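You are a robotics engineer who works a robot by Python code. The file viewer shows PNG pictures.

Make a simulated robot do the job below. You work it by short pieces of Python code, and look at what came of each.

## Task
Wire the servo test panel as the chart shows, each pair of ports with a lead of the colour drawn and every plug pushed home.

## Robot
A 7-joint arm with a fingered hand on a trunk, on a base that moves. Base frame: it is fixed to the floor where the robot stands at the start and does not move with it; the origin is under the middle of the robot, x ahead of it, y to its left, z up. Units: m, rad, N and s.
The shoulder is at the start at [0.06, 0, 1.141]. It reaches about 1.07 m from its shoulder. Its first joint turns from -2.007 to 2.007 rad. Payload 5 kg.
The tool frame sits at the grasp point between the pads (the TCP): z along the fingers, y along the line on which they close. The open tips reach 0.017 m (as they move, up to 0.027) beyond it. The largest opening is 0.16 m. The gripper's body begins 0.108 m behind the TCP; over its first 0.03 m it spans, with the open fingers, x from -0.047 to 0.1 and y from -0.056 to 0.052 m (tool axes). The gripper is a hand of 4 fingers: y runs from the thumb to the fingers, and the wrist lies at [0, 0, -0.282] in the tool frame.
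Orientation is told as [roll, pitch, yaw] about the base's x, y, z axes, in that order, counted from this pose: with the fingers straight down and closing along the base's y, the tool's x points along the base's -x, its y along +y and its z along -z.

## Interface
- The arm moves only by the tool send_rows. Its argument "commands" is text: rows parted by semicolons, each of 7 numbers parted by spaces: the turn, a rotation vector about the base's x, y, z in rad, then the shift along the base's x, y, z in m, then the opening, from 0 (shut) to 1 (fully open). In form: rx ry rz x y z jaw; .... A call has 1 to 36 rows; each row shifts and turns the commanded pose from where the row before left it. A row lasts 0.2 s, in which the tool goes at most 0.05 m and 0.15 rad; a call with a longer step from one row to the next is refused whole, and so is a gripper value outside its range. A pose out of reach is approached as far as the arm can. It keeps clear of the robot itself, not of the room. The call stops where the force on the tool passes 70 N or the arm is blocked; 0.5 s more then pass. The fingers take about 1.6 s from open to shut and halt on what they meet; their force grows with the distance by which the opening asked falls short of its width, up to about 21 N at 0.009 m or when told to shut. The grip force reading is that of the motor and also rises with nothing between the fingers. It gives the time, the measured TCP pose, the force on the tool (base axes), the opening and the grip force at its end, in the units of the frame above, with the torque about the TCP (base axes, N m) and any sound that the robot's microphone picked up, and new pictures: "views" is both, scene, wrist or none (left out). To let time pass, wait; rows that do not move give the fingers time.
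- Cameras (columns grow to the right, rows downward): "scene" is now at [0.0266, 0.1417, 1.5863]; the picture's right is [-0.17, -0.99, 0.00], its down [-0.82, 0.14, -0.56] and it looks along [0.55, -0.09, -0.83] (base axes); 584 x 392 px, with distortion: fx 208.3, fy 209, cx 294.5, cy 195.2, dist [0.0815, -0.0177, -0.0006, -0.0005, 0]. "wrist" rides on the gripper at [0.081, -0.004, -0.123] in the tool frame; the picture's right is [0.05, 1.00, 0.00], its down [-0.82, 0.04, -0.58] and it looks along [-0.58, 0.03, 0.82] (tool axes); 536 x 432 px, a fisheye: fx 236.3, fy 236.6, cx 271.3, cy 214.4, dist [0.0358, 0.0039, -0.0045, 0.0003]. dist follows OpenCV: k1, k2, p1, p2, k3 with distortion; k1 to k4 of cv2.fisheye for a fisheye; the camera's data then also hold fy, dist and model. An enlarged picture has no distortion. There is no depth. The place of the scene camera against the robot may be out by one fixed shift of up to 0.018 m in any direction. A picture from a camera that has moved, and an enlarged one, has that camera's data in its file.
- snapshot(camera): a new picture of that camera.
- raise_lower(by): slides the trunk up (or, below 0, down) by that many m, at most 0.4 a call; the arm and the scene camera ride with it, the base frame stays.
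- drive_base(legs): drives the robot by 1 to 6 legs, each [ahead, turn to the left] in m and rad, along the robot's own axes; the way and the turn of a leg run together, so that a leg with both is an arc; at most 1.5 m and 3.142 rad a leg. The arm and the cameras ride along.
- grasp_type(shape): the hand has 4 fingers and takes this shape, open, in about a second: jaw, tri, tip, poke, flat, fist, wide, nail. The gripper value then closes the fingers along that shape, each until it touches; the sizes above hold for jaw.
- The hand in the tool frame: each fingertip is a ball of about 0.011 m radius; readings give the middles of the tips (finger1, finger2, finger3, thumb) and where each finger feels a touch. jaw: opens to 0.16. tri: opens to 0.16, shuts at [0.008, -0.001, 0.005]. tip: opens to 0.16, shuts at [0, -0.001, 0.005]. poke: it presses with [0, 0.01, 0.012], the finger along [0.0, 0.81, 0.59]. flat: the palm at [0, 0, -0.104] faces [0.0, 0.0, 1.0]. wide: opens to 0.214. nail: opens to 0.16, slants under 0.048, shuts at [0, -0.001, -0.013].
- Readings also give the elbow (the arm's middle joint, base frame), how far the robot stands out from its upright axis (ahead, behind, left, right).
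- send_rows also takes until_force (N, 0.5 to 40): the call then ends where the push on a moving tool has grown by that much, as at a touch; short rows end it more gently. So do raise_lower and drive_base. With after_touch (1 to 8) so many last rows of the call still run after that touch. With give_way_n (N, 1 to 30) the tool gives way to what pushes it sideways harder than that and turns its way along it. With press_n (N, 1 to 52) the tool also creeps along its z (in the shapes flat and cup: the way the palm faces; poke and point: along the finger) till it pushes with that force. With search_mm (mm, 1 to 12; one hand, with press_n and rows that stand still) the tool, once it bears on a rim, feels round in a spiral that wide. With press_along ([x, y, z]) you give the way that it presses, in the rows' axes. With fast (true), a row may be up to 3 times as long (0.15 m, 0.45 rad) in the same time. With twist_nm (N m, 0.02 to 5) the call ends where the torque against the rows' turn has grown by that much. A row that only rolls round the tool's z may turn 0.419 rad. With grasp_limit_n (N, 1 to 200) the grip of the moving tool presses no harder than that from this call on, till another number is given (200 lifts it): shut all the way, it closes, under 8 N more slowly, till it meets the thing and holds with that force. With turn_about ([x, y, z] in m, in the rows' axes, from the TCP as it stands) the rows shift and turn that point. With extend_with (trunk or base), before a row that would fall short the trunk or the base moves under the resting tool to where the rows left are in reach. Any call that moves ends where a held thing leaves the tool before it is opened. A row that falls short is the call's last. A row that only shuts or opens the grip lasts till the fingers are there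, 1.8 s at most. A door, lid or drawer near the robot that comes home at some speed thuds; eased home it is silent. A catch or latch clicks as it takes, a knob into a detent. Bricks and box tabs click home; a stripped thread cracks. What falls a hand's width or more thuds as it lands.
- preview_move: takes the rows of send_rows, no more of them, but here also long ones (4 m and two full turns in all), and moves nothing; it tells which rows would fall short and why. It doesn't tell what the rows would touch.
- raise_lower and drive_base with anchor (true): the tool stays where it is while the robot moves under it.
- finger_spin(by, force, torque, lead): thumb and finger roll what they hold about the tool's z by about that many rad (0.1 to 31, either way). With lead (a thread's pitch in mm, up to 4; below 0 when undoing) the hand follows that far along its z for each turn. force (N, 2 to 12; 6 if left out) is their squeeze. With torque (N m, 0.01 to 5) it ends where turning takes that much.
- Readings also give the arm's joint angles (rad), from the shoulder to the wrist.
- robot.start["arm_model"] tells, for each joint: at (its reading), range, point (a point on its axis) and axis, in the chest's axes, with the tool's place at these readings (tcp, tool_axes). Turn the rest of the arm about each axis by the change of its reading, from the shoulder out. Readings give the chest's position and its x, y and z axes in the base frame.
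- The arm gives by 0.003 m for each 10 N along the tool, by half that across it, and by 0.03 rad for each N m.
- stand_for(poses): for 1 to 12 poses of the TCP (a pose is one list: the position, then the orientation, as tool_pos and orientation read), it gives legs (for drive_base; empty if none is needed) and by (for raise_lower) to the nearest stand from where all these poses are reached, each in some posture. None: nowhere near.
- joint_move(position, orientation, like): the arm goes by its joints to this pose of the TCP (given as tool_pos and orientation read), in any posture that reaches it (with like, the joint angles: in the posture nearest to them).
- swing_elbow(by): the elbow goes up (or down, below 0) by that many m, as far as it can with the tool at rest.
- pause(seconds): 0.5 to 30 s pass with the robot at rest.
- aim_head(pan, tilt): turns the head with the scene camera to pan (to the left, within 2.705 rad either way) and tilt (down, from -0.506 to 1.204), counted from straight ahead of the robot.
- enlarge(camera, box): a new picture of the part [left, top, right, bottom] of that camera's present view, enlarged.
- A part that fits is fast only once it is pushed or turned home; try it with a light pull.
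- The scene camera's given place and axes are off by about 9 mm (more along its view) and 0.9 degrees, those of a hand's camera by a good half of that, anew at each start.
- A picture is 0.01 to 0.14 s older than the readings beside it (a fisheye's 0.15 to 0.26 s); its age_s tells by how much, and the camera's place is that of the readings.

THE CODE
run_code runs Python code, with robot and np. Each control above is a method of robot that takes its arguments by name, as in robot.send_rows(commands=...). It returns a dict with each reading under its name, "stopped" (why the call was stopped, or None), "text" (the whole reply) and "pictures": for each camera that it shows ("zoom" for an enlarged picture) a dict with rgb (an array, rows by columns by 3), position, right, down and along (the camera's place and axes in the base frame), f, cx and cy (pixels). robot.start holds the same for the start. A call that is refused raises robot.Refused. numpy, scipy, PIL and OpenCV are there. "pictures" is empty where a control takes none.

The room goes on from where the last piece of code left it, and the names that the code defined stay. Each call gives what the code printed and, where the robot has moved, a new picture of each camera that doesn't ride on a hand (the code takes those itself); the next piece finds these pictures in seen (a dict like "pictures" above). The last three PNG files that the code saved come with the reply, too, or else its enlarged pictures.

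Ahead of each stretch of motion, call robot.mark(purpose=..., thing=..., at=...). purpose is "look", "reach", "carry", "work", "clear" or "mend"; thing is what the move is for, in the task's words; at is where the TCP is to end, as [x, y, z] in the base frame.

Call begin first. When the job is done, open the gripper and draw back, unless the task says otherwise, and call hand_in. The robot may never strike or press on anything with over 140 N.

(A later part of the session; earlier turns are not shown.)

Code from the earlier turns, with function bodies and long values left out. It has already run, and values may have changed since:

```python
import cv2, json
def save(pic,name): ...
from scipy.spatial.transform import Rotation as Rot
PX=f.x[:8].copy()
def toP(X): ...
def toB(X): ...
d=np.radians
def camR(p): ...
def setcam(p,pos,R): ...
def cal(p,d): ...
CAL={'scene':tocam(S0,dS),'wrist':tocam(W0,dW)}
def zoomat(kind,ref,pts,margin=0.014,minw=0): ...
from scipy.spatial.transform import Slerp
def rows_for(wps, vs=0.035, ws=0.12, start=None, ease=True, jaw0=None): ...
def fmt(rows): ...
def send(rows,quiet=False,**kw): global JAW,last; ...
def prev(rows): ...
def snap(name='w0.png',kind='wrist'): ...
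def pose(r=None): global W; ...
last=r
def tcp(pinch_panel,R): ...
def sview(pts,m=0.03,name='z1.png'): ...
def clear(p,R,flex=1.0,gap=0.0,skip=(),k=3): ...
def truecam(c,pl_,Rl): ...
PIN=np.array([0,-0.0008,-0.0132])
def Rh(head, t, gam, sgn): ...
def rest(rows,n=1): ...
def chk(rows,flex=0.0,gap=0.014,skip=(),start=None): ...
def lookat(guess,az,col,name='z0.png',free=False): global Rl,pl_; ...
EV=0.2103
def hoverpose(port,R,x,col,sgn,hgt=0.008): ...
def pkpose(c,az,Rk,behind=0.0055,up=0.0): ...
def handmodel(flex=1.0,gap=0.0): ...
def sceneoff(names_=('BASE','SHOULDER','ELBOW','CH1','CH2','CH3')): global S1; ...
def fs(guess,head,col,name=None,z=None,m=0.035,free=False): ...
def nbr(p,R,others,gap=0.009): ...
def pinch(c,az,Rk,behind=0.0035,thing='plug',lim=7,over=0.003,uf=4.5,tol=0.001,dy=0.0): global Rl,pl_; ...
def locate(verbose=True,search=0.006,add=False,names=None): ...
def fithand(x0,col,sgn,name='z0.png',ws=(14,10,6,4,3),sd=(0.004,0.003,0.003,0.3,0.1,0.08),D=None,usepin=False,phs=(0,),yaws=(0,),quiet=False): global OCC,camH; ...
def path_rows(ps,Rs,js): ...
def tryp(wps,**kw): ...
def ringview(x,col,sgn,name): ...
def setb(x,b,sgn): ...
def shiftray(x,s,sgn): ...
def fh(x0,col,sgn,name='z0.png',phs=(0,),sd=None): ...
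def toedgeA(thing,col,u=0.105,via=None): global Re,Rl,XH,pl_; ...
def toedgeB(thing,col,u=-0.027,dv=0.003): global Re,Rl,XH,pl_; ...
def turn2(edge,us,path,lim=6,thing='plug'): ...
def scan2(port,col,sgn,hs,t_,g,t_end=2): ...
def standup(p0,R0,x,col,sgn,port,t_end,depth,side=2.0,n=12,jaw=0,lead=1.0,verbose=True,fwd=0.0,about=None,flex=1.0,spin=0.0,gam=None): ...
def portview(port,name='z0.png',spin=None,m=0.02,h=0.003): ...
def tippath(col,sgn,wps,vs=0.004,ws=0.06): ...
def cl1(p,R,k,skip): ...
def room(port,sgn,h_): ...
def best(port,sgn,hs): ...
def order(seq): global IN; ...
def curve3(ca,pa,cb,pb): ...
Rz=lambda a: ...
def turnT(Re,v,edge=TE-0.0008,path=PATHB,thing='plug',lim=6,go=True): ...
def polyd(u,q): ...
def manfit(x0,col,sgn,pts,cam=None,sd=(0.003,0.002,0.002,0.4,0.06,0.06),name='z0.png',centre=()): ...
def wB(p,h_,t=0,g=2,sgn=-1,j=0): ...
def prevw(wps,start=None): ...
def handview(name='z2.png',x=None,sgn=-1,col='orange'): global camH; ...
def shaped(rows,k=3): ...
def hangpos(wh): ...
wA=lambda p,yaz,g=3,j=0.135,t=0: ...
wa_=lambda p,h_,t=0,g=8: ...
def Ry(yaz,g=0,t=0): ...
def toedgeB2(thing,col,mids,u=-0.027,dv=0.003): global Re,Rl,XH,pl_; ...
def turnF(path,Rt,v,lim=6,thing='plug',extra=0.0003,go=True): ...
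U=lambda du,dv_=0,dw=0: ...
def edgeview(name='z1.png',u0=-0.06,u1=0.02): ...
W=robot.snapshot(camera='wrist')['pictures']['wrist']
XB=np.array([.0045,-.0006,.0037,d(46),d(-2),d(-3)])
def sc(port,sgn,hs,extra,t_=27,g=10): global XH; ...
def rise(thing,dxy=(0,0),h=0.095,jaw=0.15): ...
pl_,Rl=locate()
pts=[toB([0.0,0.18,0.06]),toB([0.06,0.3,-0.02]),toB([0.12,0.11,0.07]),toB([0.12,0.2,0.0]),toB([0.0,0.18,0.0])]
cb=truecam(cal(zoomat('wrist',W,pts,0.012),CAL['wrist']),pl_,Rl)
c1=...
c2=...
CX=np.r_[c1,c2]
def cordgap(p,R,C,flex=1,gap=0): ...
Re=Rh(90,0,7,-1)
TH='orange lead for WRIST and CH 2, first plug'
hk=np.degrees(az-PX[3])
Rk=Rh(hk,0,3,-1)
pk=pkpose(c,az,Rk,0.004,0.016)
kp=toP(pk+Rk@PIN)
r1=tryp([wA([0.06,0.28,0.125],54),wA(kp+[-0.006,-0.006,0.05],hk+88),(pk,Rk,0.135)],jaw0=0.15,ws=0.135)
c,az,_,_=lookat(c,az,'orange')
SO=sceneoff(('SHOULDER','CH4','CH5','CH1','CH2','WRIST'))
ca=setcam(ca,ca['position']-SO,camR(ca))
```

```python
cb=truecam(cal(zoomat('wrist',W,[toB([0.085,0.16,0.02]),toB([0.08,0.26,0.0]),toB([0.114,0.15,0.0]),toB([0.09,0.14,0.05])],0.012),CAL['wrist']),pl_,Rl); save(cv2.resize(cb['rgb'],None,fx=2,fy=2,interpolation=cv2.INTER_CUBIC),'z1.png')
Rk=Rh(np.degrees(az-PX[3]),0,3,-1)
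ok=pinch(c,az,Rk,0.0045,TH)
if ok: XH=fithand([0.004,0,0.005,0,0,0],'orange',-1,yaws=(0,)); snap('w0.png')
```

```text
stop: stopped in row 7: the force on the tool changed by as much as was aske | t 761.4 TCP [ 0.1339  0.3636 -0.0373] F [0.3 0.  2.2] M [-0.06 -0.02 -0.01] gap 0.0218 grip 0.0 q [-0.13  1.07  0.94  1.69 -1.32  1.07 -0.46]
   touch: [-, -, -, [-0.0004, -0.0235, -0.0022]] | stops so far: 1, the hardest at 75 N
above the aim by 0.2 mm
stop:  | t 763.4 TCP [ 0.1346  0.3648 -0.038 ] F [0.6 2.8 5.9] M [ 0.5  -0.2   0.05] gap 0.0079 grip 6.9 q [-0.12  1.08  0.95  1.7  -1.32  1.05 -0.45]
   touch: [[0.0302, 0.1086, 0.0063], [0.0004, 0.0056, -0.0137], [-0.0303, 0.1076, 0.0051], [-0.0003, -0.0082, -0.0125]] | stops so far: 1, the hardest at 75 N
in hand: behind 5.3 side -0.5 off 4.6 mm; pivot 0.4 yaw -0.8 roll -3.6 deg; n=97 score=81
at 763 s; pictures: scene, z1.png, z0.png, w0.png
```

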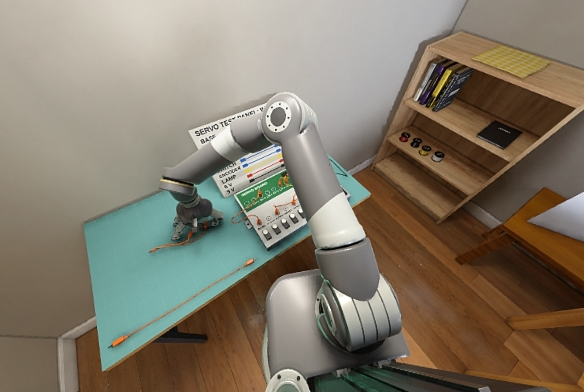

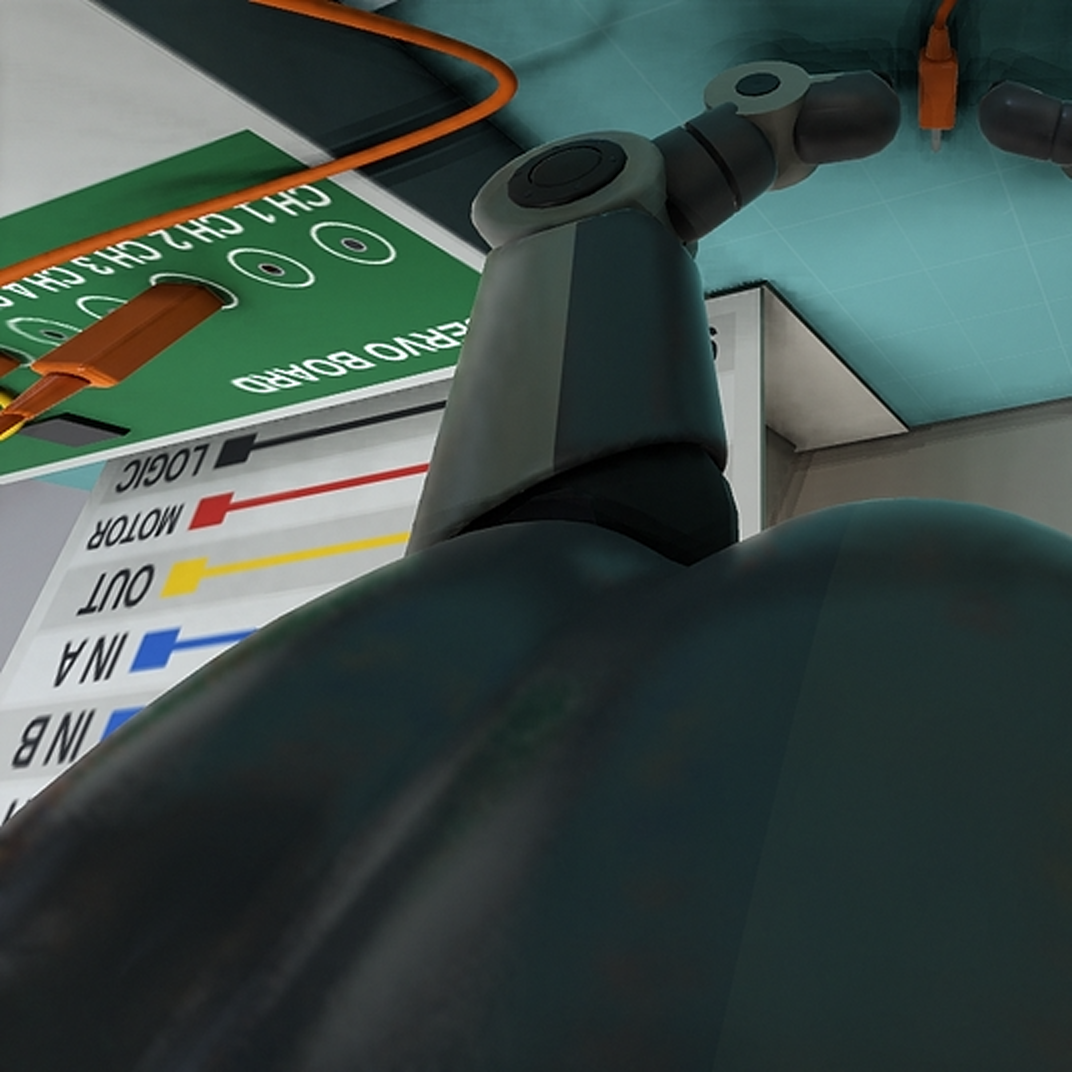

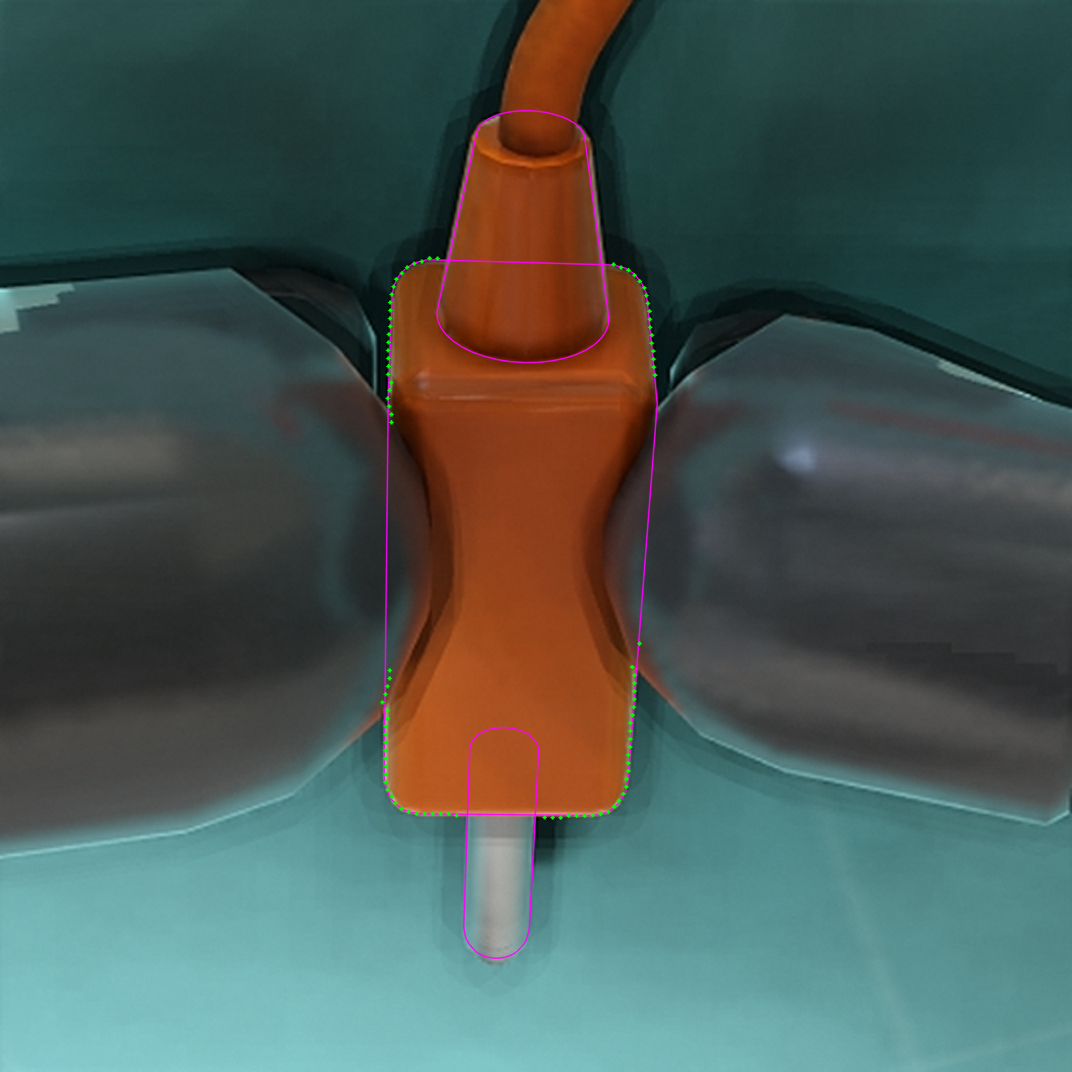

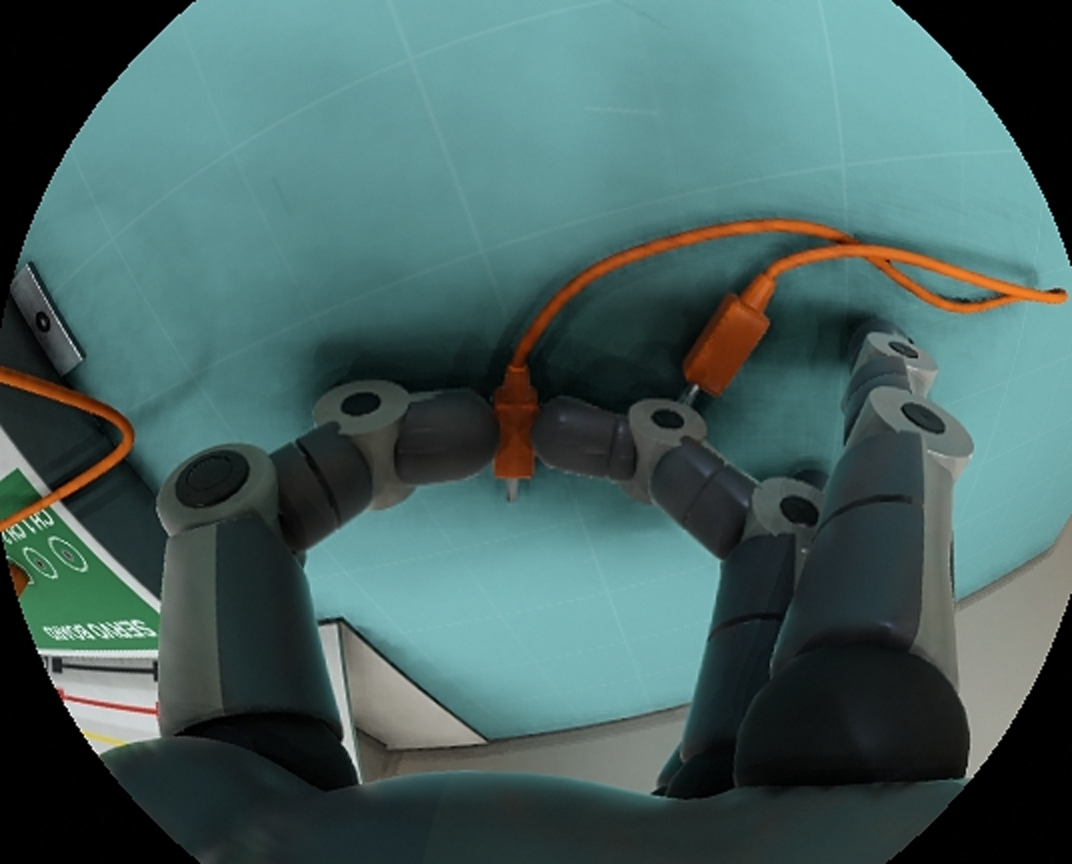

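```python
c2=curve3(cb,[(480,112),(400,146),(300,178),(200,210),(100,240),(20,272)],ca,[(824,110),(812,190),(785,255),(745,312),(680,373),(605,426),(550,463),(450,530),(405,565),(393,600)])
CX=np.r_[np.array([[0,185,36],[3,188,50],[14,197,52],[26,210,47],[29,225,45],[31,241,37],[33,256,35],[44,266,28]])/1000,c2,[[0.108,0.121,0.052],[0.114,0.117,0.036]]]
Re=Rh(90,0,7,-1)
for u in (-0.027,-0.086):
    p=tcp([u,EV+0.0139,-0.005],Re); print(u,cordgap(p,Re,CX),[(a,float(b)) for a,b in clear(p,Re,k=5)],nbr(p,Re,['orC'],gap=0))
Rm=Rh(45,0,7,-1); prevw([(tcp([0.0,0.3,0.08],Rm),Rm,0),(tcp([-0.086,EV+0.0139,-0.005],Re),Re,0)])
for h_ in (66,70,72):
    R=Rh(h_,27,10,-1); p=hoverpose('CH2',R,XB,'orange',-1,0); print(h_,cordgap(p,R,CX),[(a,float(b)) for a,b in clear(p,R,k=3)]); prevw([(tcp([0.0,0.3,0.08],Rm),Rm,0),(tcp([-0.086,EV+0.0139,-0.005],Re),Re,0),(p+[0,0,0.08],R,0),(p,R,0)])
```

```text
(480, 112) [ 91. 247.  -8.] 0.0
(400, 146) [ 92. 223.  -5.] 0.1
(300, 178) [ 89. 202.   3.] 0.0
(200, 210) [ 86. 186.  11.] 0.0
(100, 240) [ 83. 176.  20.] 0.0
(20, 272) [ 83. 165.  26.] 0.0
-0.027 {'thumb': -6} [('thumb/panel', 0.3), ('finger/panel', 2.9), ('outer+1/panel', 5.5), ('nail/panel', 6.4), ('outer+1/table', 14.7)] {'orC': [47.0, 63.7, 46.8]}
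-0.086 {} [('thumb/panel', 0.3), ('finger/panel', 2.9), ('nail/panel', 6.4), ('nail/table', 17.0), ('thumb/parts', 17.0)] {'orC': [38.5, 64.1, 27.0]}
every row is in reach
fingertips at the last pose, as now bent (base frame): [[0.381, -0.039, 0.85], [0.466, 0.015, 0.848], [0.366, 0.019, 0.849], [0.496, 0.023, 0.848]]
66 {'finger': -8, 'outer-1': 8} [('outer-1/panel', 6.6), ('nail/CH3', 7.0), ('thumb/CH3', 7.6)]
every row is in reach
fingertips at the last pose, as now bent (base frame): [[0.583, -0.022, 0.905], [0.681, -0.005, 0.884], [0.588, 0.031, 0.877], [0.712, -0.008, 0.881]]
70 {'finger': -8, 'outer-1': 7} [('outer-1/BASE', 5.4), ('outer-1/panel', 6.6), ('nail/CH3', 8.8)]
every row is in reach
fingertips at the last pose, as now bent (base frame): [[0.585, -0.029, 0.905], [0.681, -0.006, 0.884], [0.586, 0.024, 0.877], [0.712, -0.007, 0.881]]
72 {'finger': -8, 'outer-1': 6} [('outer-1/BASE', 2.8), ('outer-1/panel', 6.6), ('nail/CH3', 9.7)]
every row is in reach
fingertips at the last pose, as now bent (base frame): [[0.586, -0.033, 0.905], [0.681, -0.006, 0.884], [0.585, 0.02, 0.877], [0.712, -0.006, 0.881]]
at 763 s; pictures: scene
```

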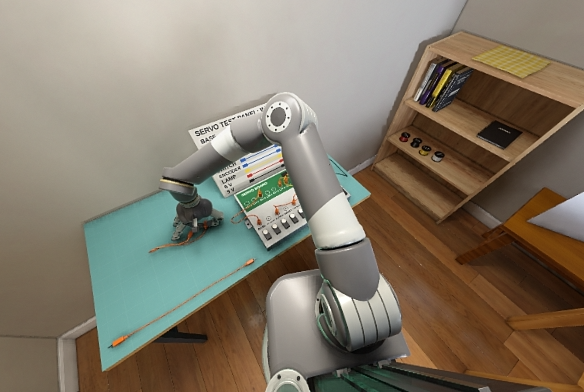

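```python
toedgeB2(TH,'orange',[([0.06,0.345,0.075],0.25),([-0.04,0.265,0.09],0.66),([-0.082,0.208,0.06],0.93)],u=-0.0865)
S1=robot.snapshot(camera='scene')['pictures']['scene']; sview([toB([0.2,0.15,0.05]),toB([-0.15,0.15,0]),toB([0.2,0.55,-0.036]),toB([-0.15,0.55,-0.036])],0.01,'z2.png')
```

```text
n 21 clear [('outer-1/table', 1.2), ('nail/panel', 6.9), ('nail/panel', 14.6)] end nail/panel 6.9
stop:  | t 767.7 TCP [-0.0856  0.2215  0.0026] F [ 0.2  0.3 -0.9] M [ 0.01 -0.    0.01] gap 0.0079 grip 6.6 q [ 0.48  0.93  1.27  2.39 -1.45  1.13 -2.24]
   mean force: [-0.06, 0.0, -0.34] | touch: [-, [0.0, 0.0053, -0.0128], -, [-0.0001, -0.0069, -0.0136]] | stops so far: 1, the hardest at 75 N
in hand: behind 6.1 side -0.4 off 5.7 mm; pivot -0.5 yaw -0.9 roll -3.8 deg; n=99 score=91
rings 2 shift [ 1.2 -2.3 -0.7] rot [-1.2 -0.8 -2. ] rms 0.66
[-0.08304874  0.21825787  0.0150119 ]
at 768 s; pictures: scene, z0.png, z1.png, z2.png
```

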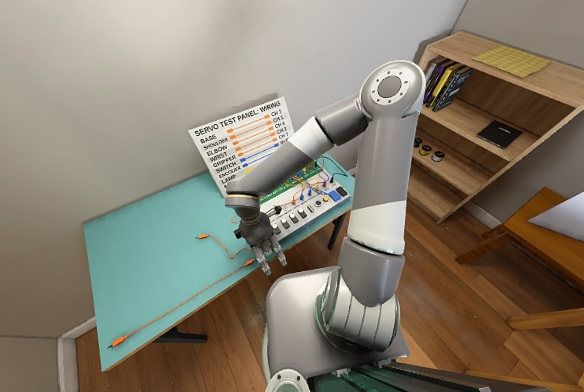

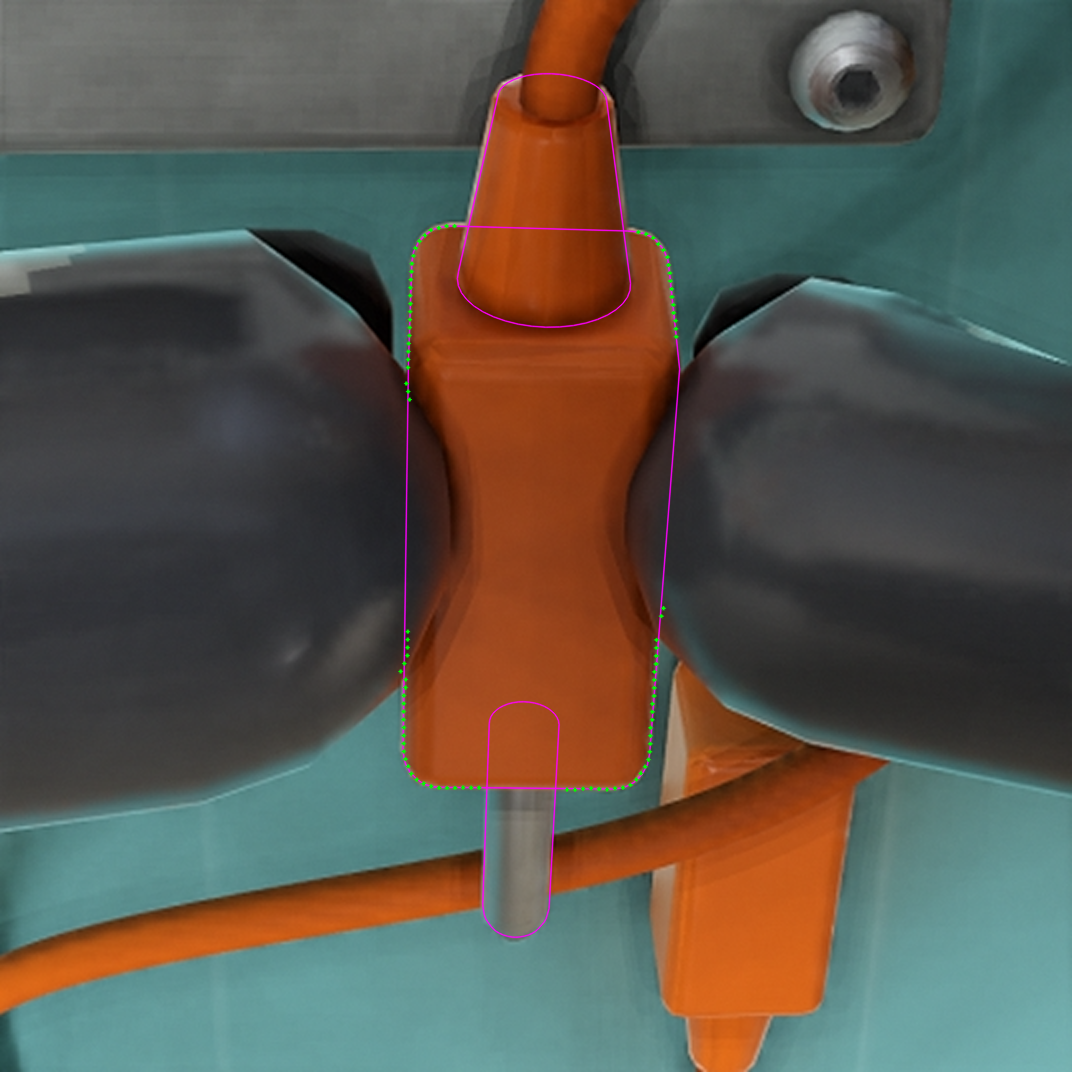

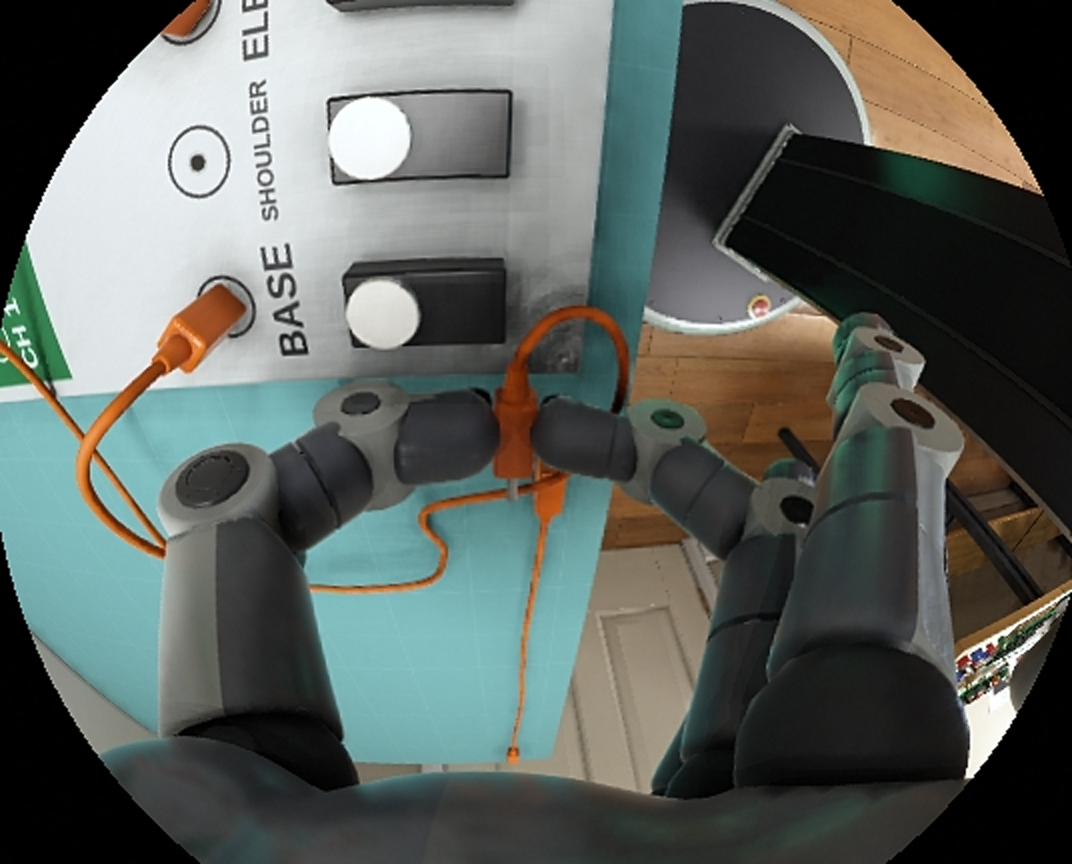

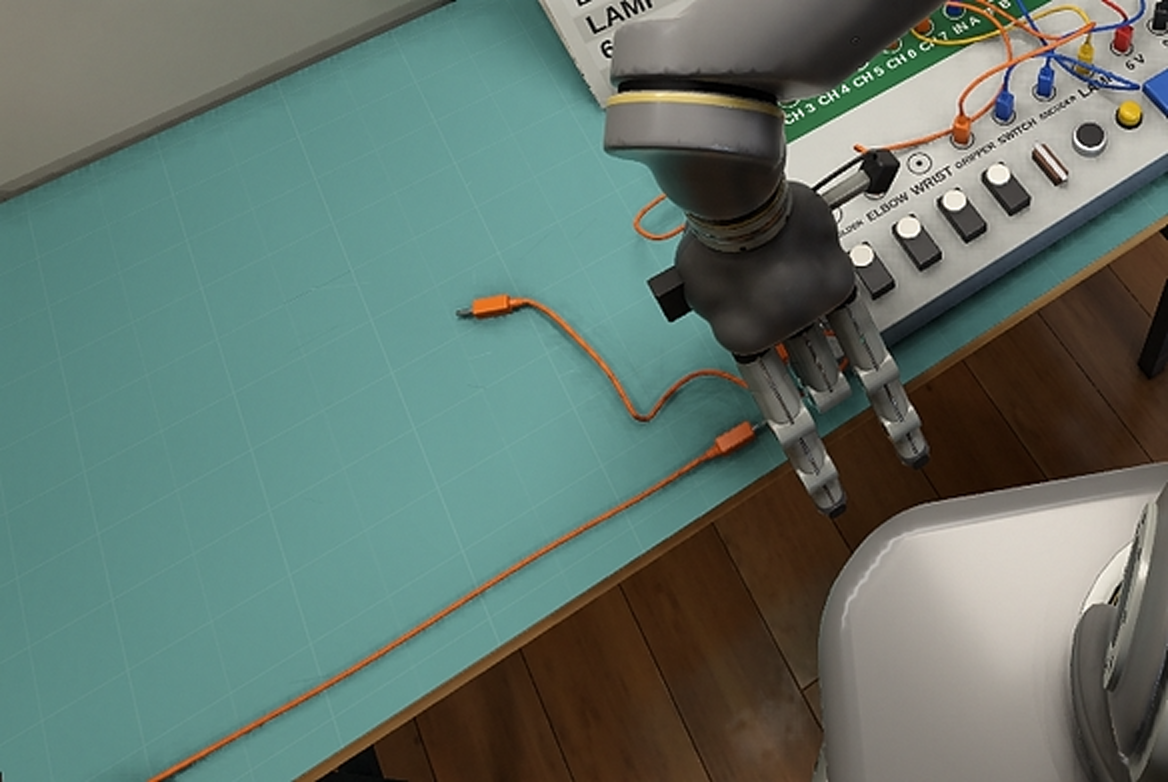

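```python
pl_,Rl=locate(); print(toP(pl_+Rl@PIN), last['time_s'])
edgeview('z1.png',-0.1,-0.02)
def turnB(path,Rt,us,lim=6,thing='plug',go=True):
    pp=toP(pl_+Rl@PIN); pts=[np.array([u,EV-0.0008+o,w]) for u,(o,w) in zip(us,path) if w<pp[2]-0.001]; n=len(pts)
    sl=Slerp([0,1],Rot.from_matrix(np.array([Rl,Rt]))); Rs=[Rl]+[sl(min(1,(i+1)/2)).as_matrix() for i in range(n)]
    ps=[pl_]+[tcp(p,R) for p,R in zip(pts,Rs[1:])]; rows=rest(path_rows(ps,Rs,np.zeros(n)),2); chk(rows,flex=1,gap=0,start=(pl_,Rl))
    t=robot.preview_move(commands=fmt(rows))['text']; print(t[:30])
    if not go or 'every row' not in t: return rows
    robot.mark(purpose='work',thing=thing,at=list(pose()[0]+rows[:,3:6].sum(0))); return send(rows,grasp_limit_n=lim,until_force=7)
PB3=((0.0098,0.0118),(0.0111,0.0085),(0.0124,0.005),(0.0133,0.0012),(0.0137,-0.0022),(0.0138,-0.0048))
_=turnB(PB3,Rh(94,0,7,-1),np.linspace(-0.084,-0.0865,6),thing=TH,go=False)
```

```text
rings 2 shift [ 1.2 -2.3 -0.7] rot [-1.2 -0.8 -2. ] rms 0.66
[-0.08305511  0.2182547   0.01502102] 767.7
n 8 clear [('finger/panel', 0.7), ('thumb/panel', 0.9), ('finger/panel', 0.9)] end finger/panel 1.0
every row is in reach
fingerti
at 768 s; pictures: scene, z1.png
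```

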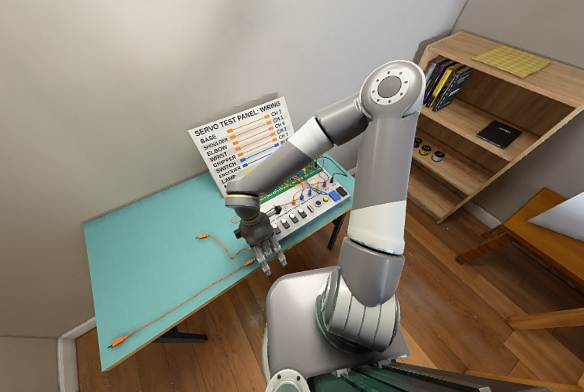

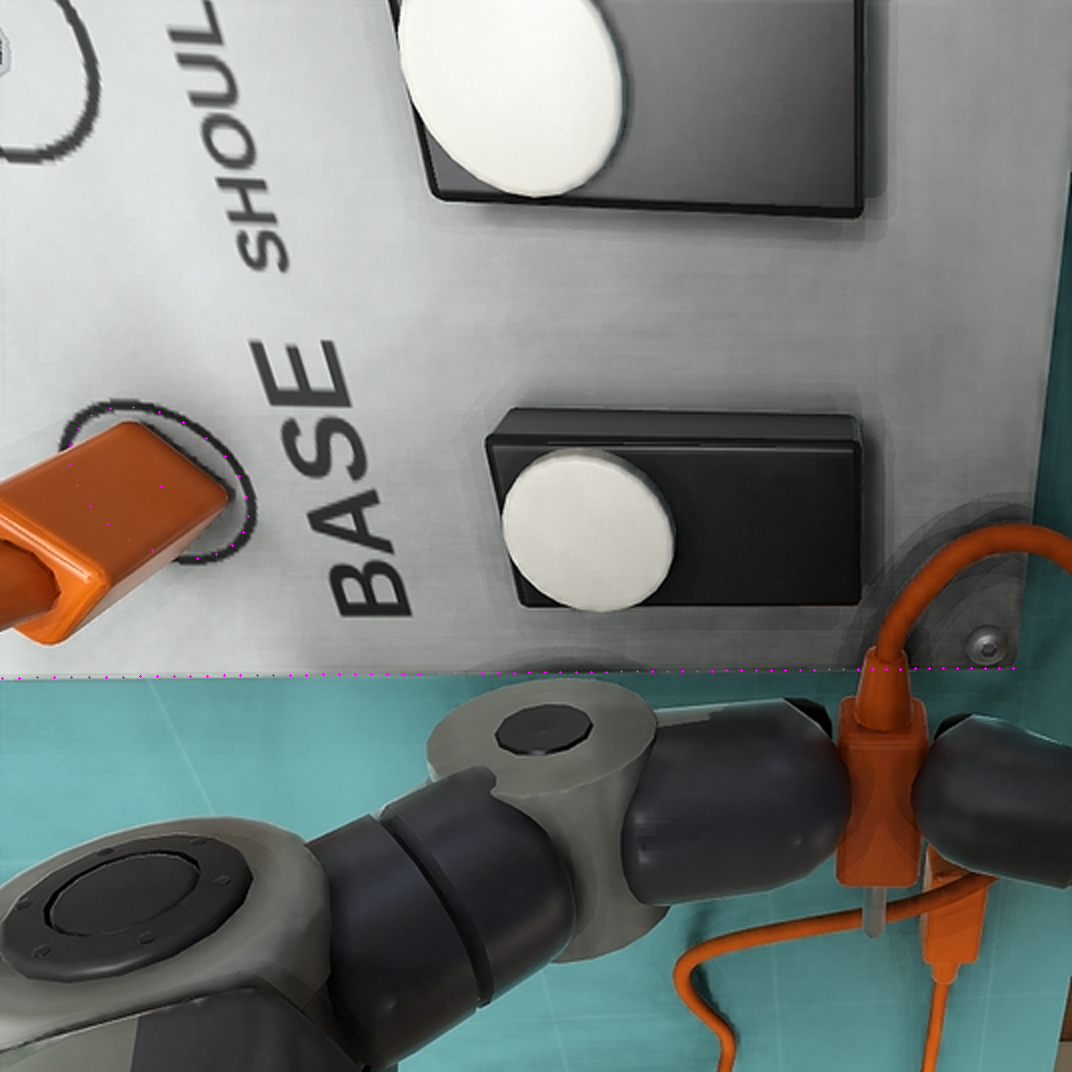

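```python
turnB(PB3,Rh(94,0,7,-1),np.linspace(-0.084,-0.0865,6),thing=TH)
pl_,Rl=locate(); print(toP(pl_+Rl@PIN))
x=XH.copy(); x[3]=d(46); x[0]=0.0055; x[2]=0.004; handview('z2.png',x=x); snap('w0.png')
```

```text
n 8 clear [('finger/panel', 0.7), ('thumb/panel', 0.9), ('finger/panel', 0.9)] end finger/panel 1.0
every row is in reach
fingerti
stop:  | t 769.5 TCP [-0.0881  0.2261 -0.0171] F [0.7 0.1 0.9] M [0.03 0.03 0.01] gap 0.0064 grip 6.1 q [ 0.42  0.96  1.21  2.38 -1.49  1.11 -2.26]
   mean force: [0.2, 0.63, 0.1] | touch: [-, [0.0001, 0.0042, -0.0114], -, [-0.0016, -0.0083, -0.0105]] | stops so far: 1, the hardest at 75 N
rings 2 shift [-0.7 -2.5 -0.6] rot [-0.7  0.6 -2.6] rms 0.72
[-0.08646476  0.22388985 -0.00511948]
at 770 s; pictures: scene, z2.png, w0.png
```

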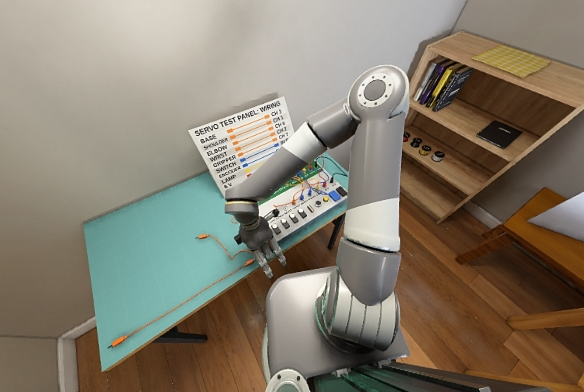

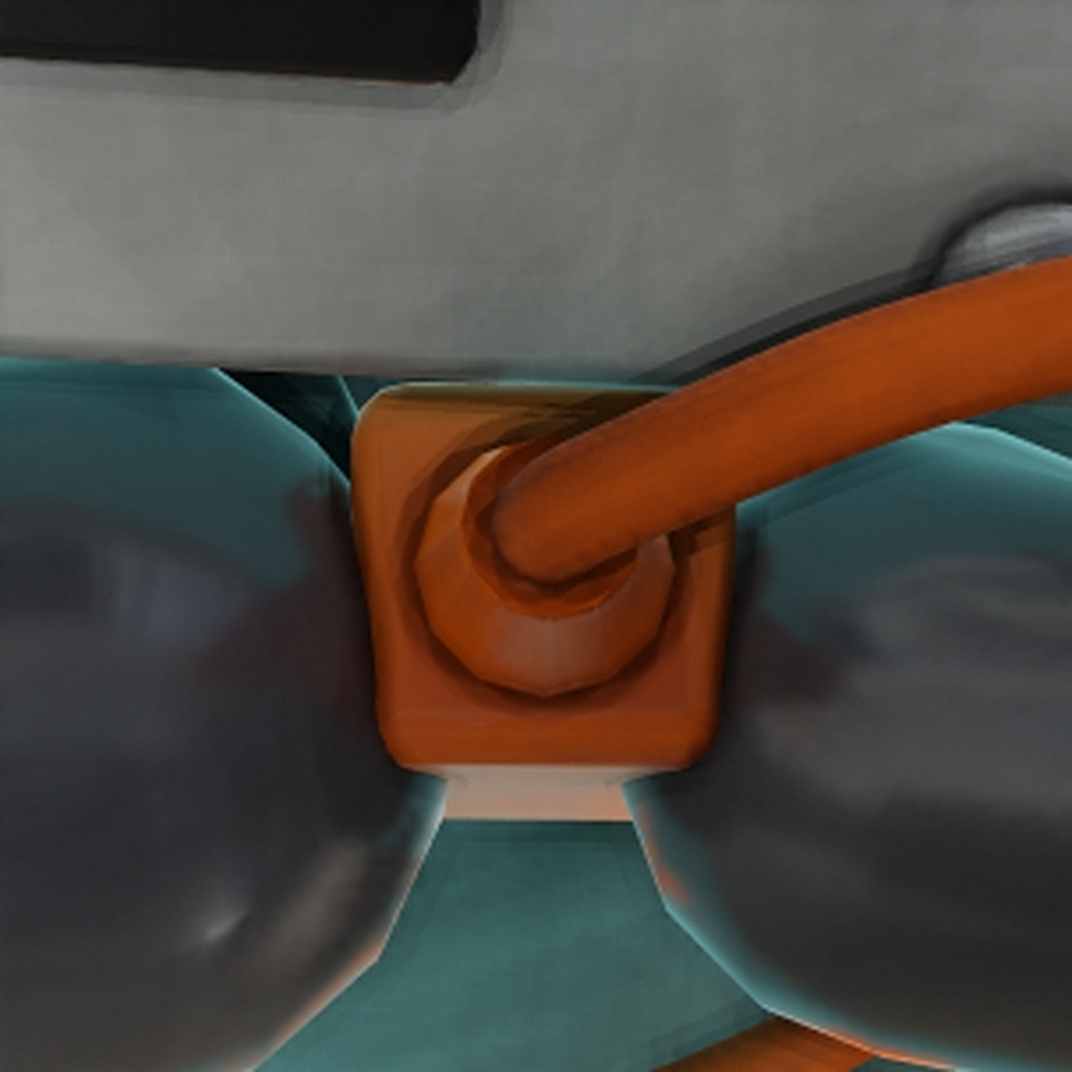

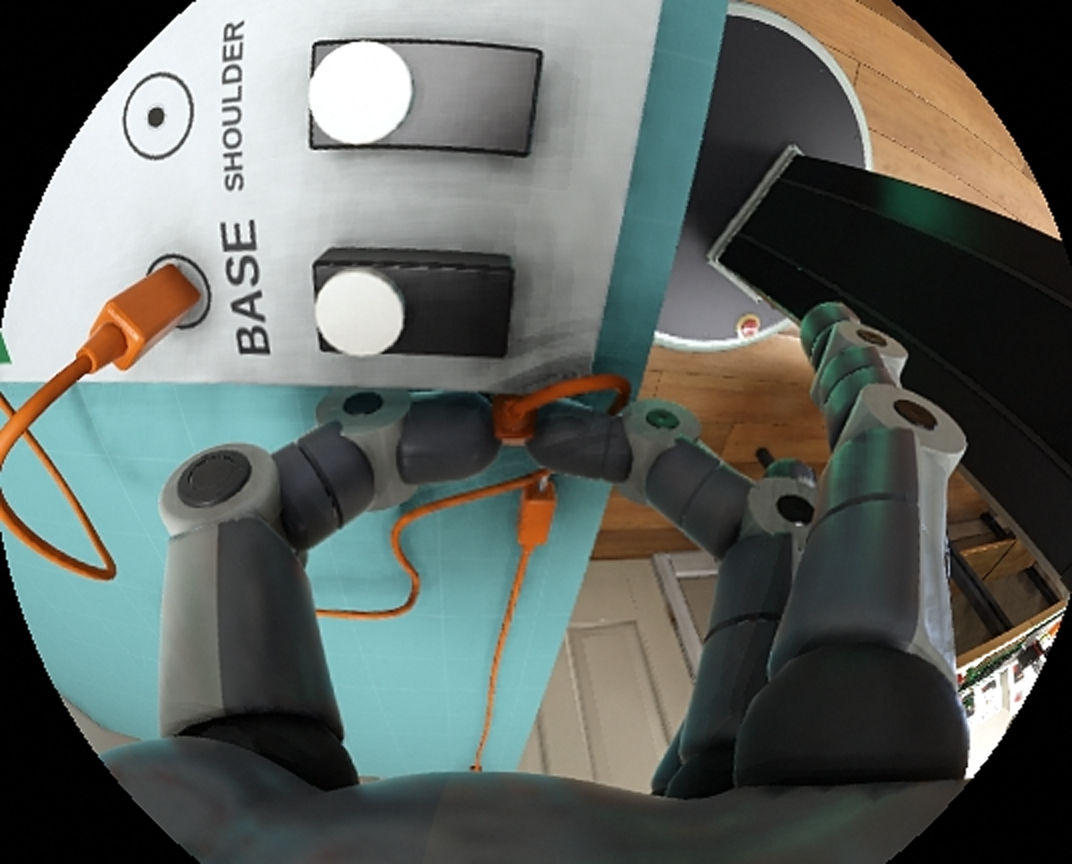

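```python
x=manfit(x,'orange',-1,[(0,352,450),(0,353,500),(0,736,510),(0,734,560),(0,420,382),(0,520,382),(0,600,383),(0,460,820),(0,540,820),(0,620,820)],centre=[(-0.021,550,529),(-0.013,545,566)])
XH=setb(x,x[0]-0.0004,-1)
port='CH2'; head=69
scan2(port,'orange',-1,(66,68,70,72),26,10)
pc,Rc=pose(); pp=toP(pc+Rc@PIN)
Rp=Rh(head,26,10,-1); ph=hoverpose(port,Rp,XH,'orange',-1,0.02); php=toP(ph+Rp@PIN); print(php)
st=(tcp(pp+[0,0.003,0.024],Rc),Rc); ra=rows_for([(tcp(pp+[0,0.003,0.002],Rc),Rc,0),(st[0],Rc,0)],vs=0.01,ease=False)
wps=[wB([-0.07,0.215,0.09],88,4,9),wB([0.01,0.18,0.155],76,15,10),wB([0.095,0.145,0.145],head,24,10),wB(php+[-0.001,-0.001,0.035],head,26,10),(ph,Rp,0)]
rb=rows_for(wps,vs=0.026,ws=0.1,start=st); rows=rest(np.r_[ra,rb],2); print(len(rows)); prev(rows); chk(rows,flex=1,gap=0)
p,R=pc,Rc
for r_ in rows[:-2]:
    R=Rot.from_rotvec(r_[:3]).as_matrix()@R; p=p+r_[3:6]; g_=cordgap(p,R,CX)
    if g_: print((toP(p+R@PIN)*1000).round(),g_)
```

```text
in hand: behind 5.8 side -0.9 off 2.6 mm; pivot 48.0 yaw -2.3 roll -2.5 deg [-0.  -0.8  0.1 -0.9  0.   0.7  0.7  0.3  0.2  0.  -0.  -0.8 -0.  -0.1
  0.1 -0.2 -0.7  0.1 -0.4  0.4]
set [ 5.4 -0.9  2.6]
66 nest [('nail/CH3', 6.2), ('thumb/CH3', 6.8)] in [('outer+1/BASE', 2.7), ('outer+1/panel', 3.1)] open [('outer+1/BASE', 1.0)] [('outer+1/BASE', -2.5)] press [('outer+1/BASE', 3.8)]
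68 nest [('nail/CH3', 7.1), ('thumb/CH3', 7.5)] in [('outer-1/panel', 1.9), ('outer+1/panel', 3.1)] open [('outer+1/BASE', 3.7)] [('outer+1/BASE', 1.4)] press [('outer+1/BASE', 7.4)]
70 nest [('outer-1/BASE', 5.1), ('outer-1/panel', 7.6)] in [('outer-1/panel', 1.2), ('outer+1/panel', 3.1)] open [('outer+1/BASE', 7.0)] [('outer+1/BASE', 5.4)] press [('outer+1/panel', 8.9)]
72 nest [('outer-1/BASE', 2.5), ('outer-1/panel', 7.6)] in [('outer-1/panel', 1.0), ('outer+1/panel', 3.1)] open [('nail/panel', 10.0)] [('outer+1/BASE', 9.4)] press [('outer+1/panel', 8.9)]
[0.11450626 0.14264068 0.05003058]
22
every row is in reach
fingertips at the last pose, as now bent (base frame): [[0.595, -0.031, 0.92], [0.681, -0.005, 0.908], [0.591, 0.025, 0.896], [0.709, -0.007, 0.904]]
n 22 clear [('finger/panel', 7.0), ('thumb/panel', 9.3), ('outer-1/BASE', 11.3)] end outer-1/BASE 11.3
[114. 142.  77.] {'outer-1': 6}
[114. 142.  59.] {'finger': 8, 'outer-1': -2, 'nail': 9}
[115. 143.  50.] {'finger': 1, 'outer-1': 0, 'nail': 2}
at 770 s; pictures: scene, z0.png
```

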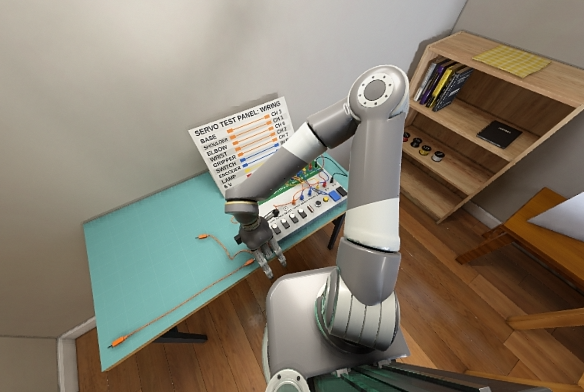

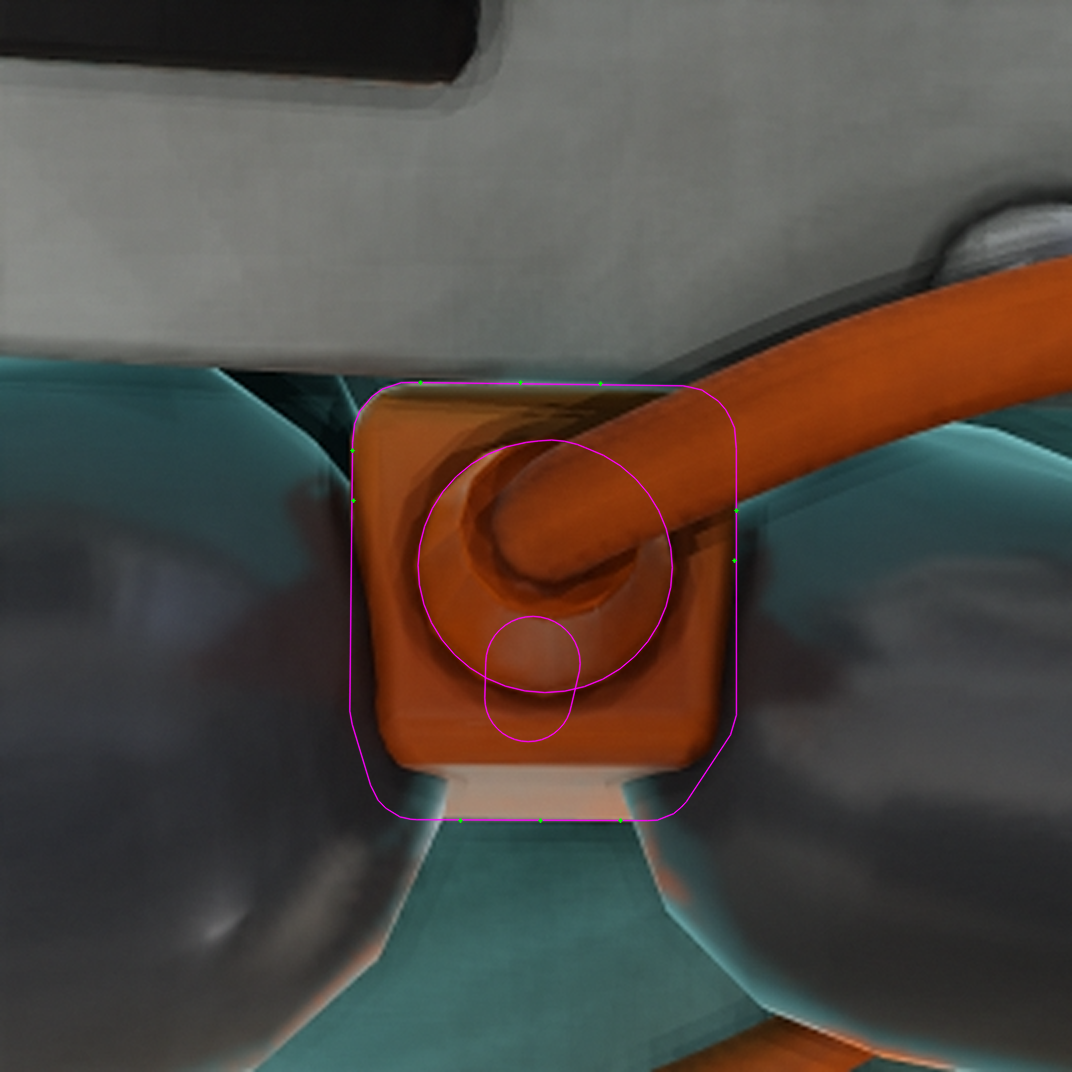

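```python
head=68; Rp=Rh(head,26,10,-1); ph=hoverpose(port,Rp,XH,'orange',-1,0.016); php=toP(ph+Rp@PIN)
wps=[wB([-0.07,0.215,0.09],88,4,9),wB([0.01,0.18,0.155],76,15,10),wB([0.09,0.15,0.14],head,24,10),wB(php+[-0.008,0.005,0.04],head,26,10),wB(php+[-0.006,0.004,0.012],head,26,10),(ph,Rp,0)]
rb=rows_for(wps,vs=0.024,ws=0.1,start=st); rows=rest(np.r_[ra,rb],2); t=robot.preview_move(commands=fmt(rows))['text']; print(len(rows),t[:30]); chk(rows,flex=1,gap=0)
if t.startswith('every'):
    robot.mark(purpose='carry',thing=TH,at=list(ph))
    send(rows,grasp_limit_n=7); pl_,Rl=locate(); handview('z2.png'); snap('w0.png')
    S1=robot.snapshot(camera='scene')['pictures']['scene']; sview([toB([0.2,0.08,0.05]),toB([-0.1,0.08,0]),toB([0.2,0.42,-0.036]),toB([-0.1,0.42,-0.036])],0.01,'z1.png')
```

```text
23 every row is in reach
fingerti
n 23 clear [('finger/panel', 7.0), ('thumb/panel', 9.3), ('outer-1/BASE', 10.8)] end outer-1/BASE 10.8
stop:  | t 774.2 TCP [0.1085 0.1376 0.0329] F [-0.1  1.   0.4] M [0.   0.01 0.02] gap 0.004 grip 6.9 q [ 0.01  1.02  0.9   1.56 -1.53  1.81 -2.62]
   mean force: [-0.3, 0.5, -0.02] | touch: [-, [0.0005, 0.004, -0.0102], -, [-0.0001, -0.0081, -0.0092]] | stops so far: 1, the hardest at 75 N
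rings 9 shift [ 0.1 -2.4  0.8] rot [-0.3  1.  -1.6] rms 0.47
at 774 s; pictures: scene, z2.png, w0.png, z1.png
```

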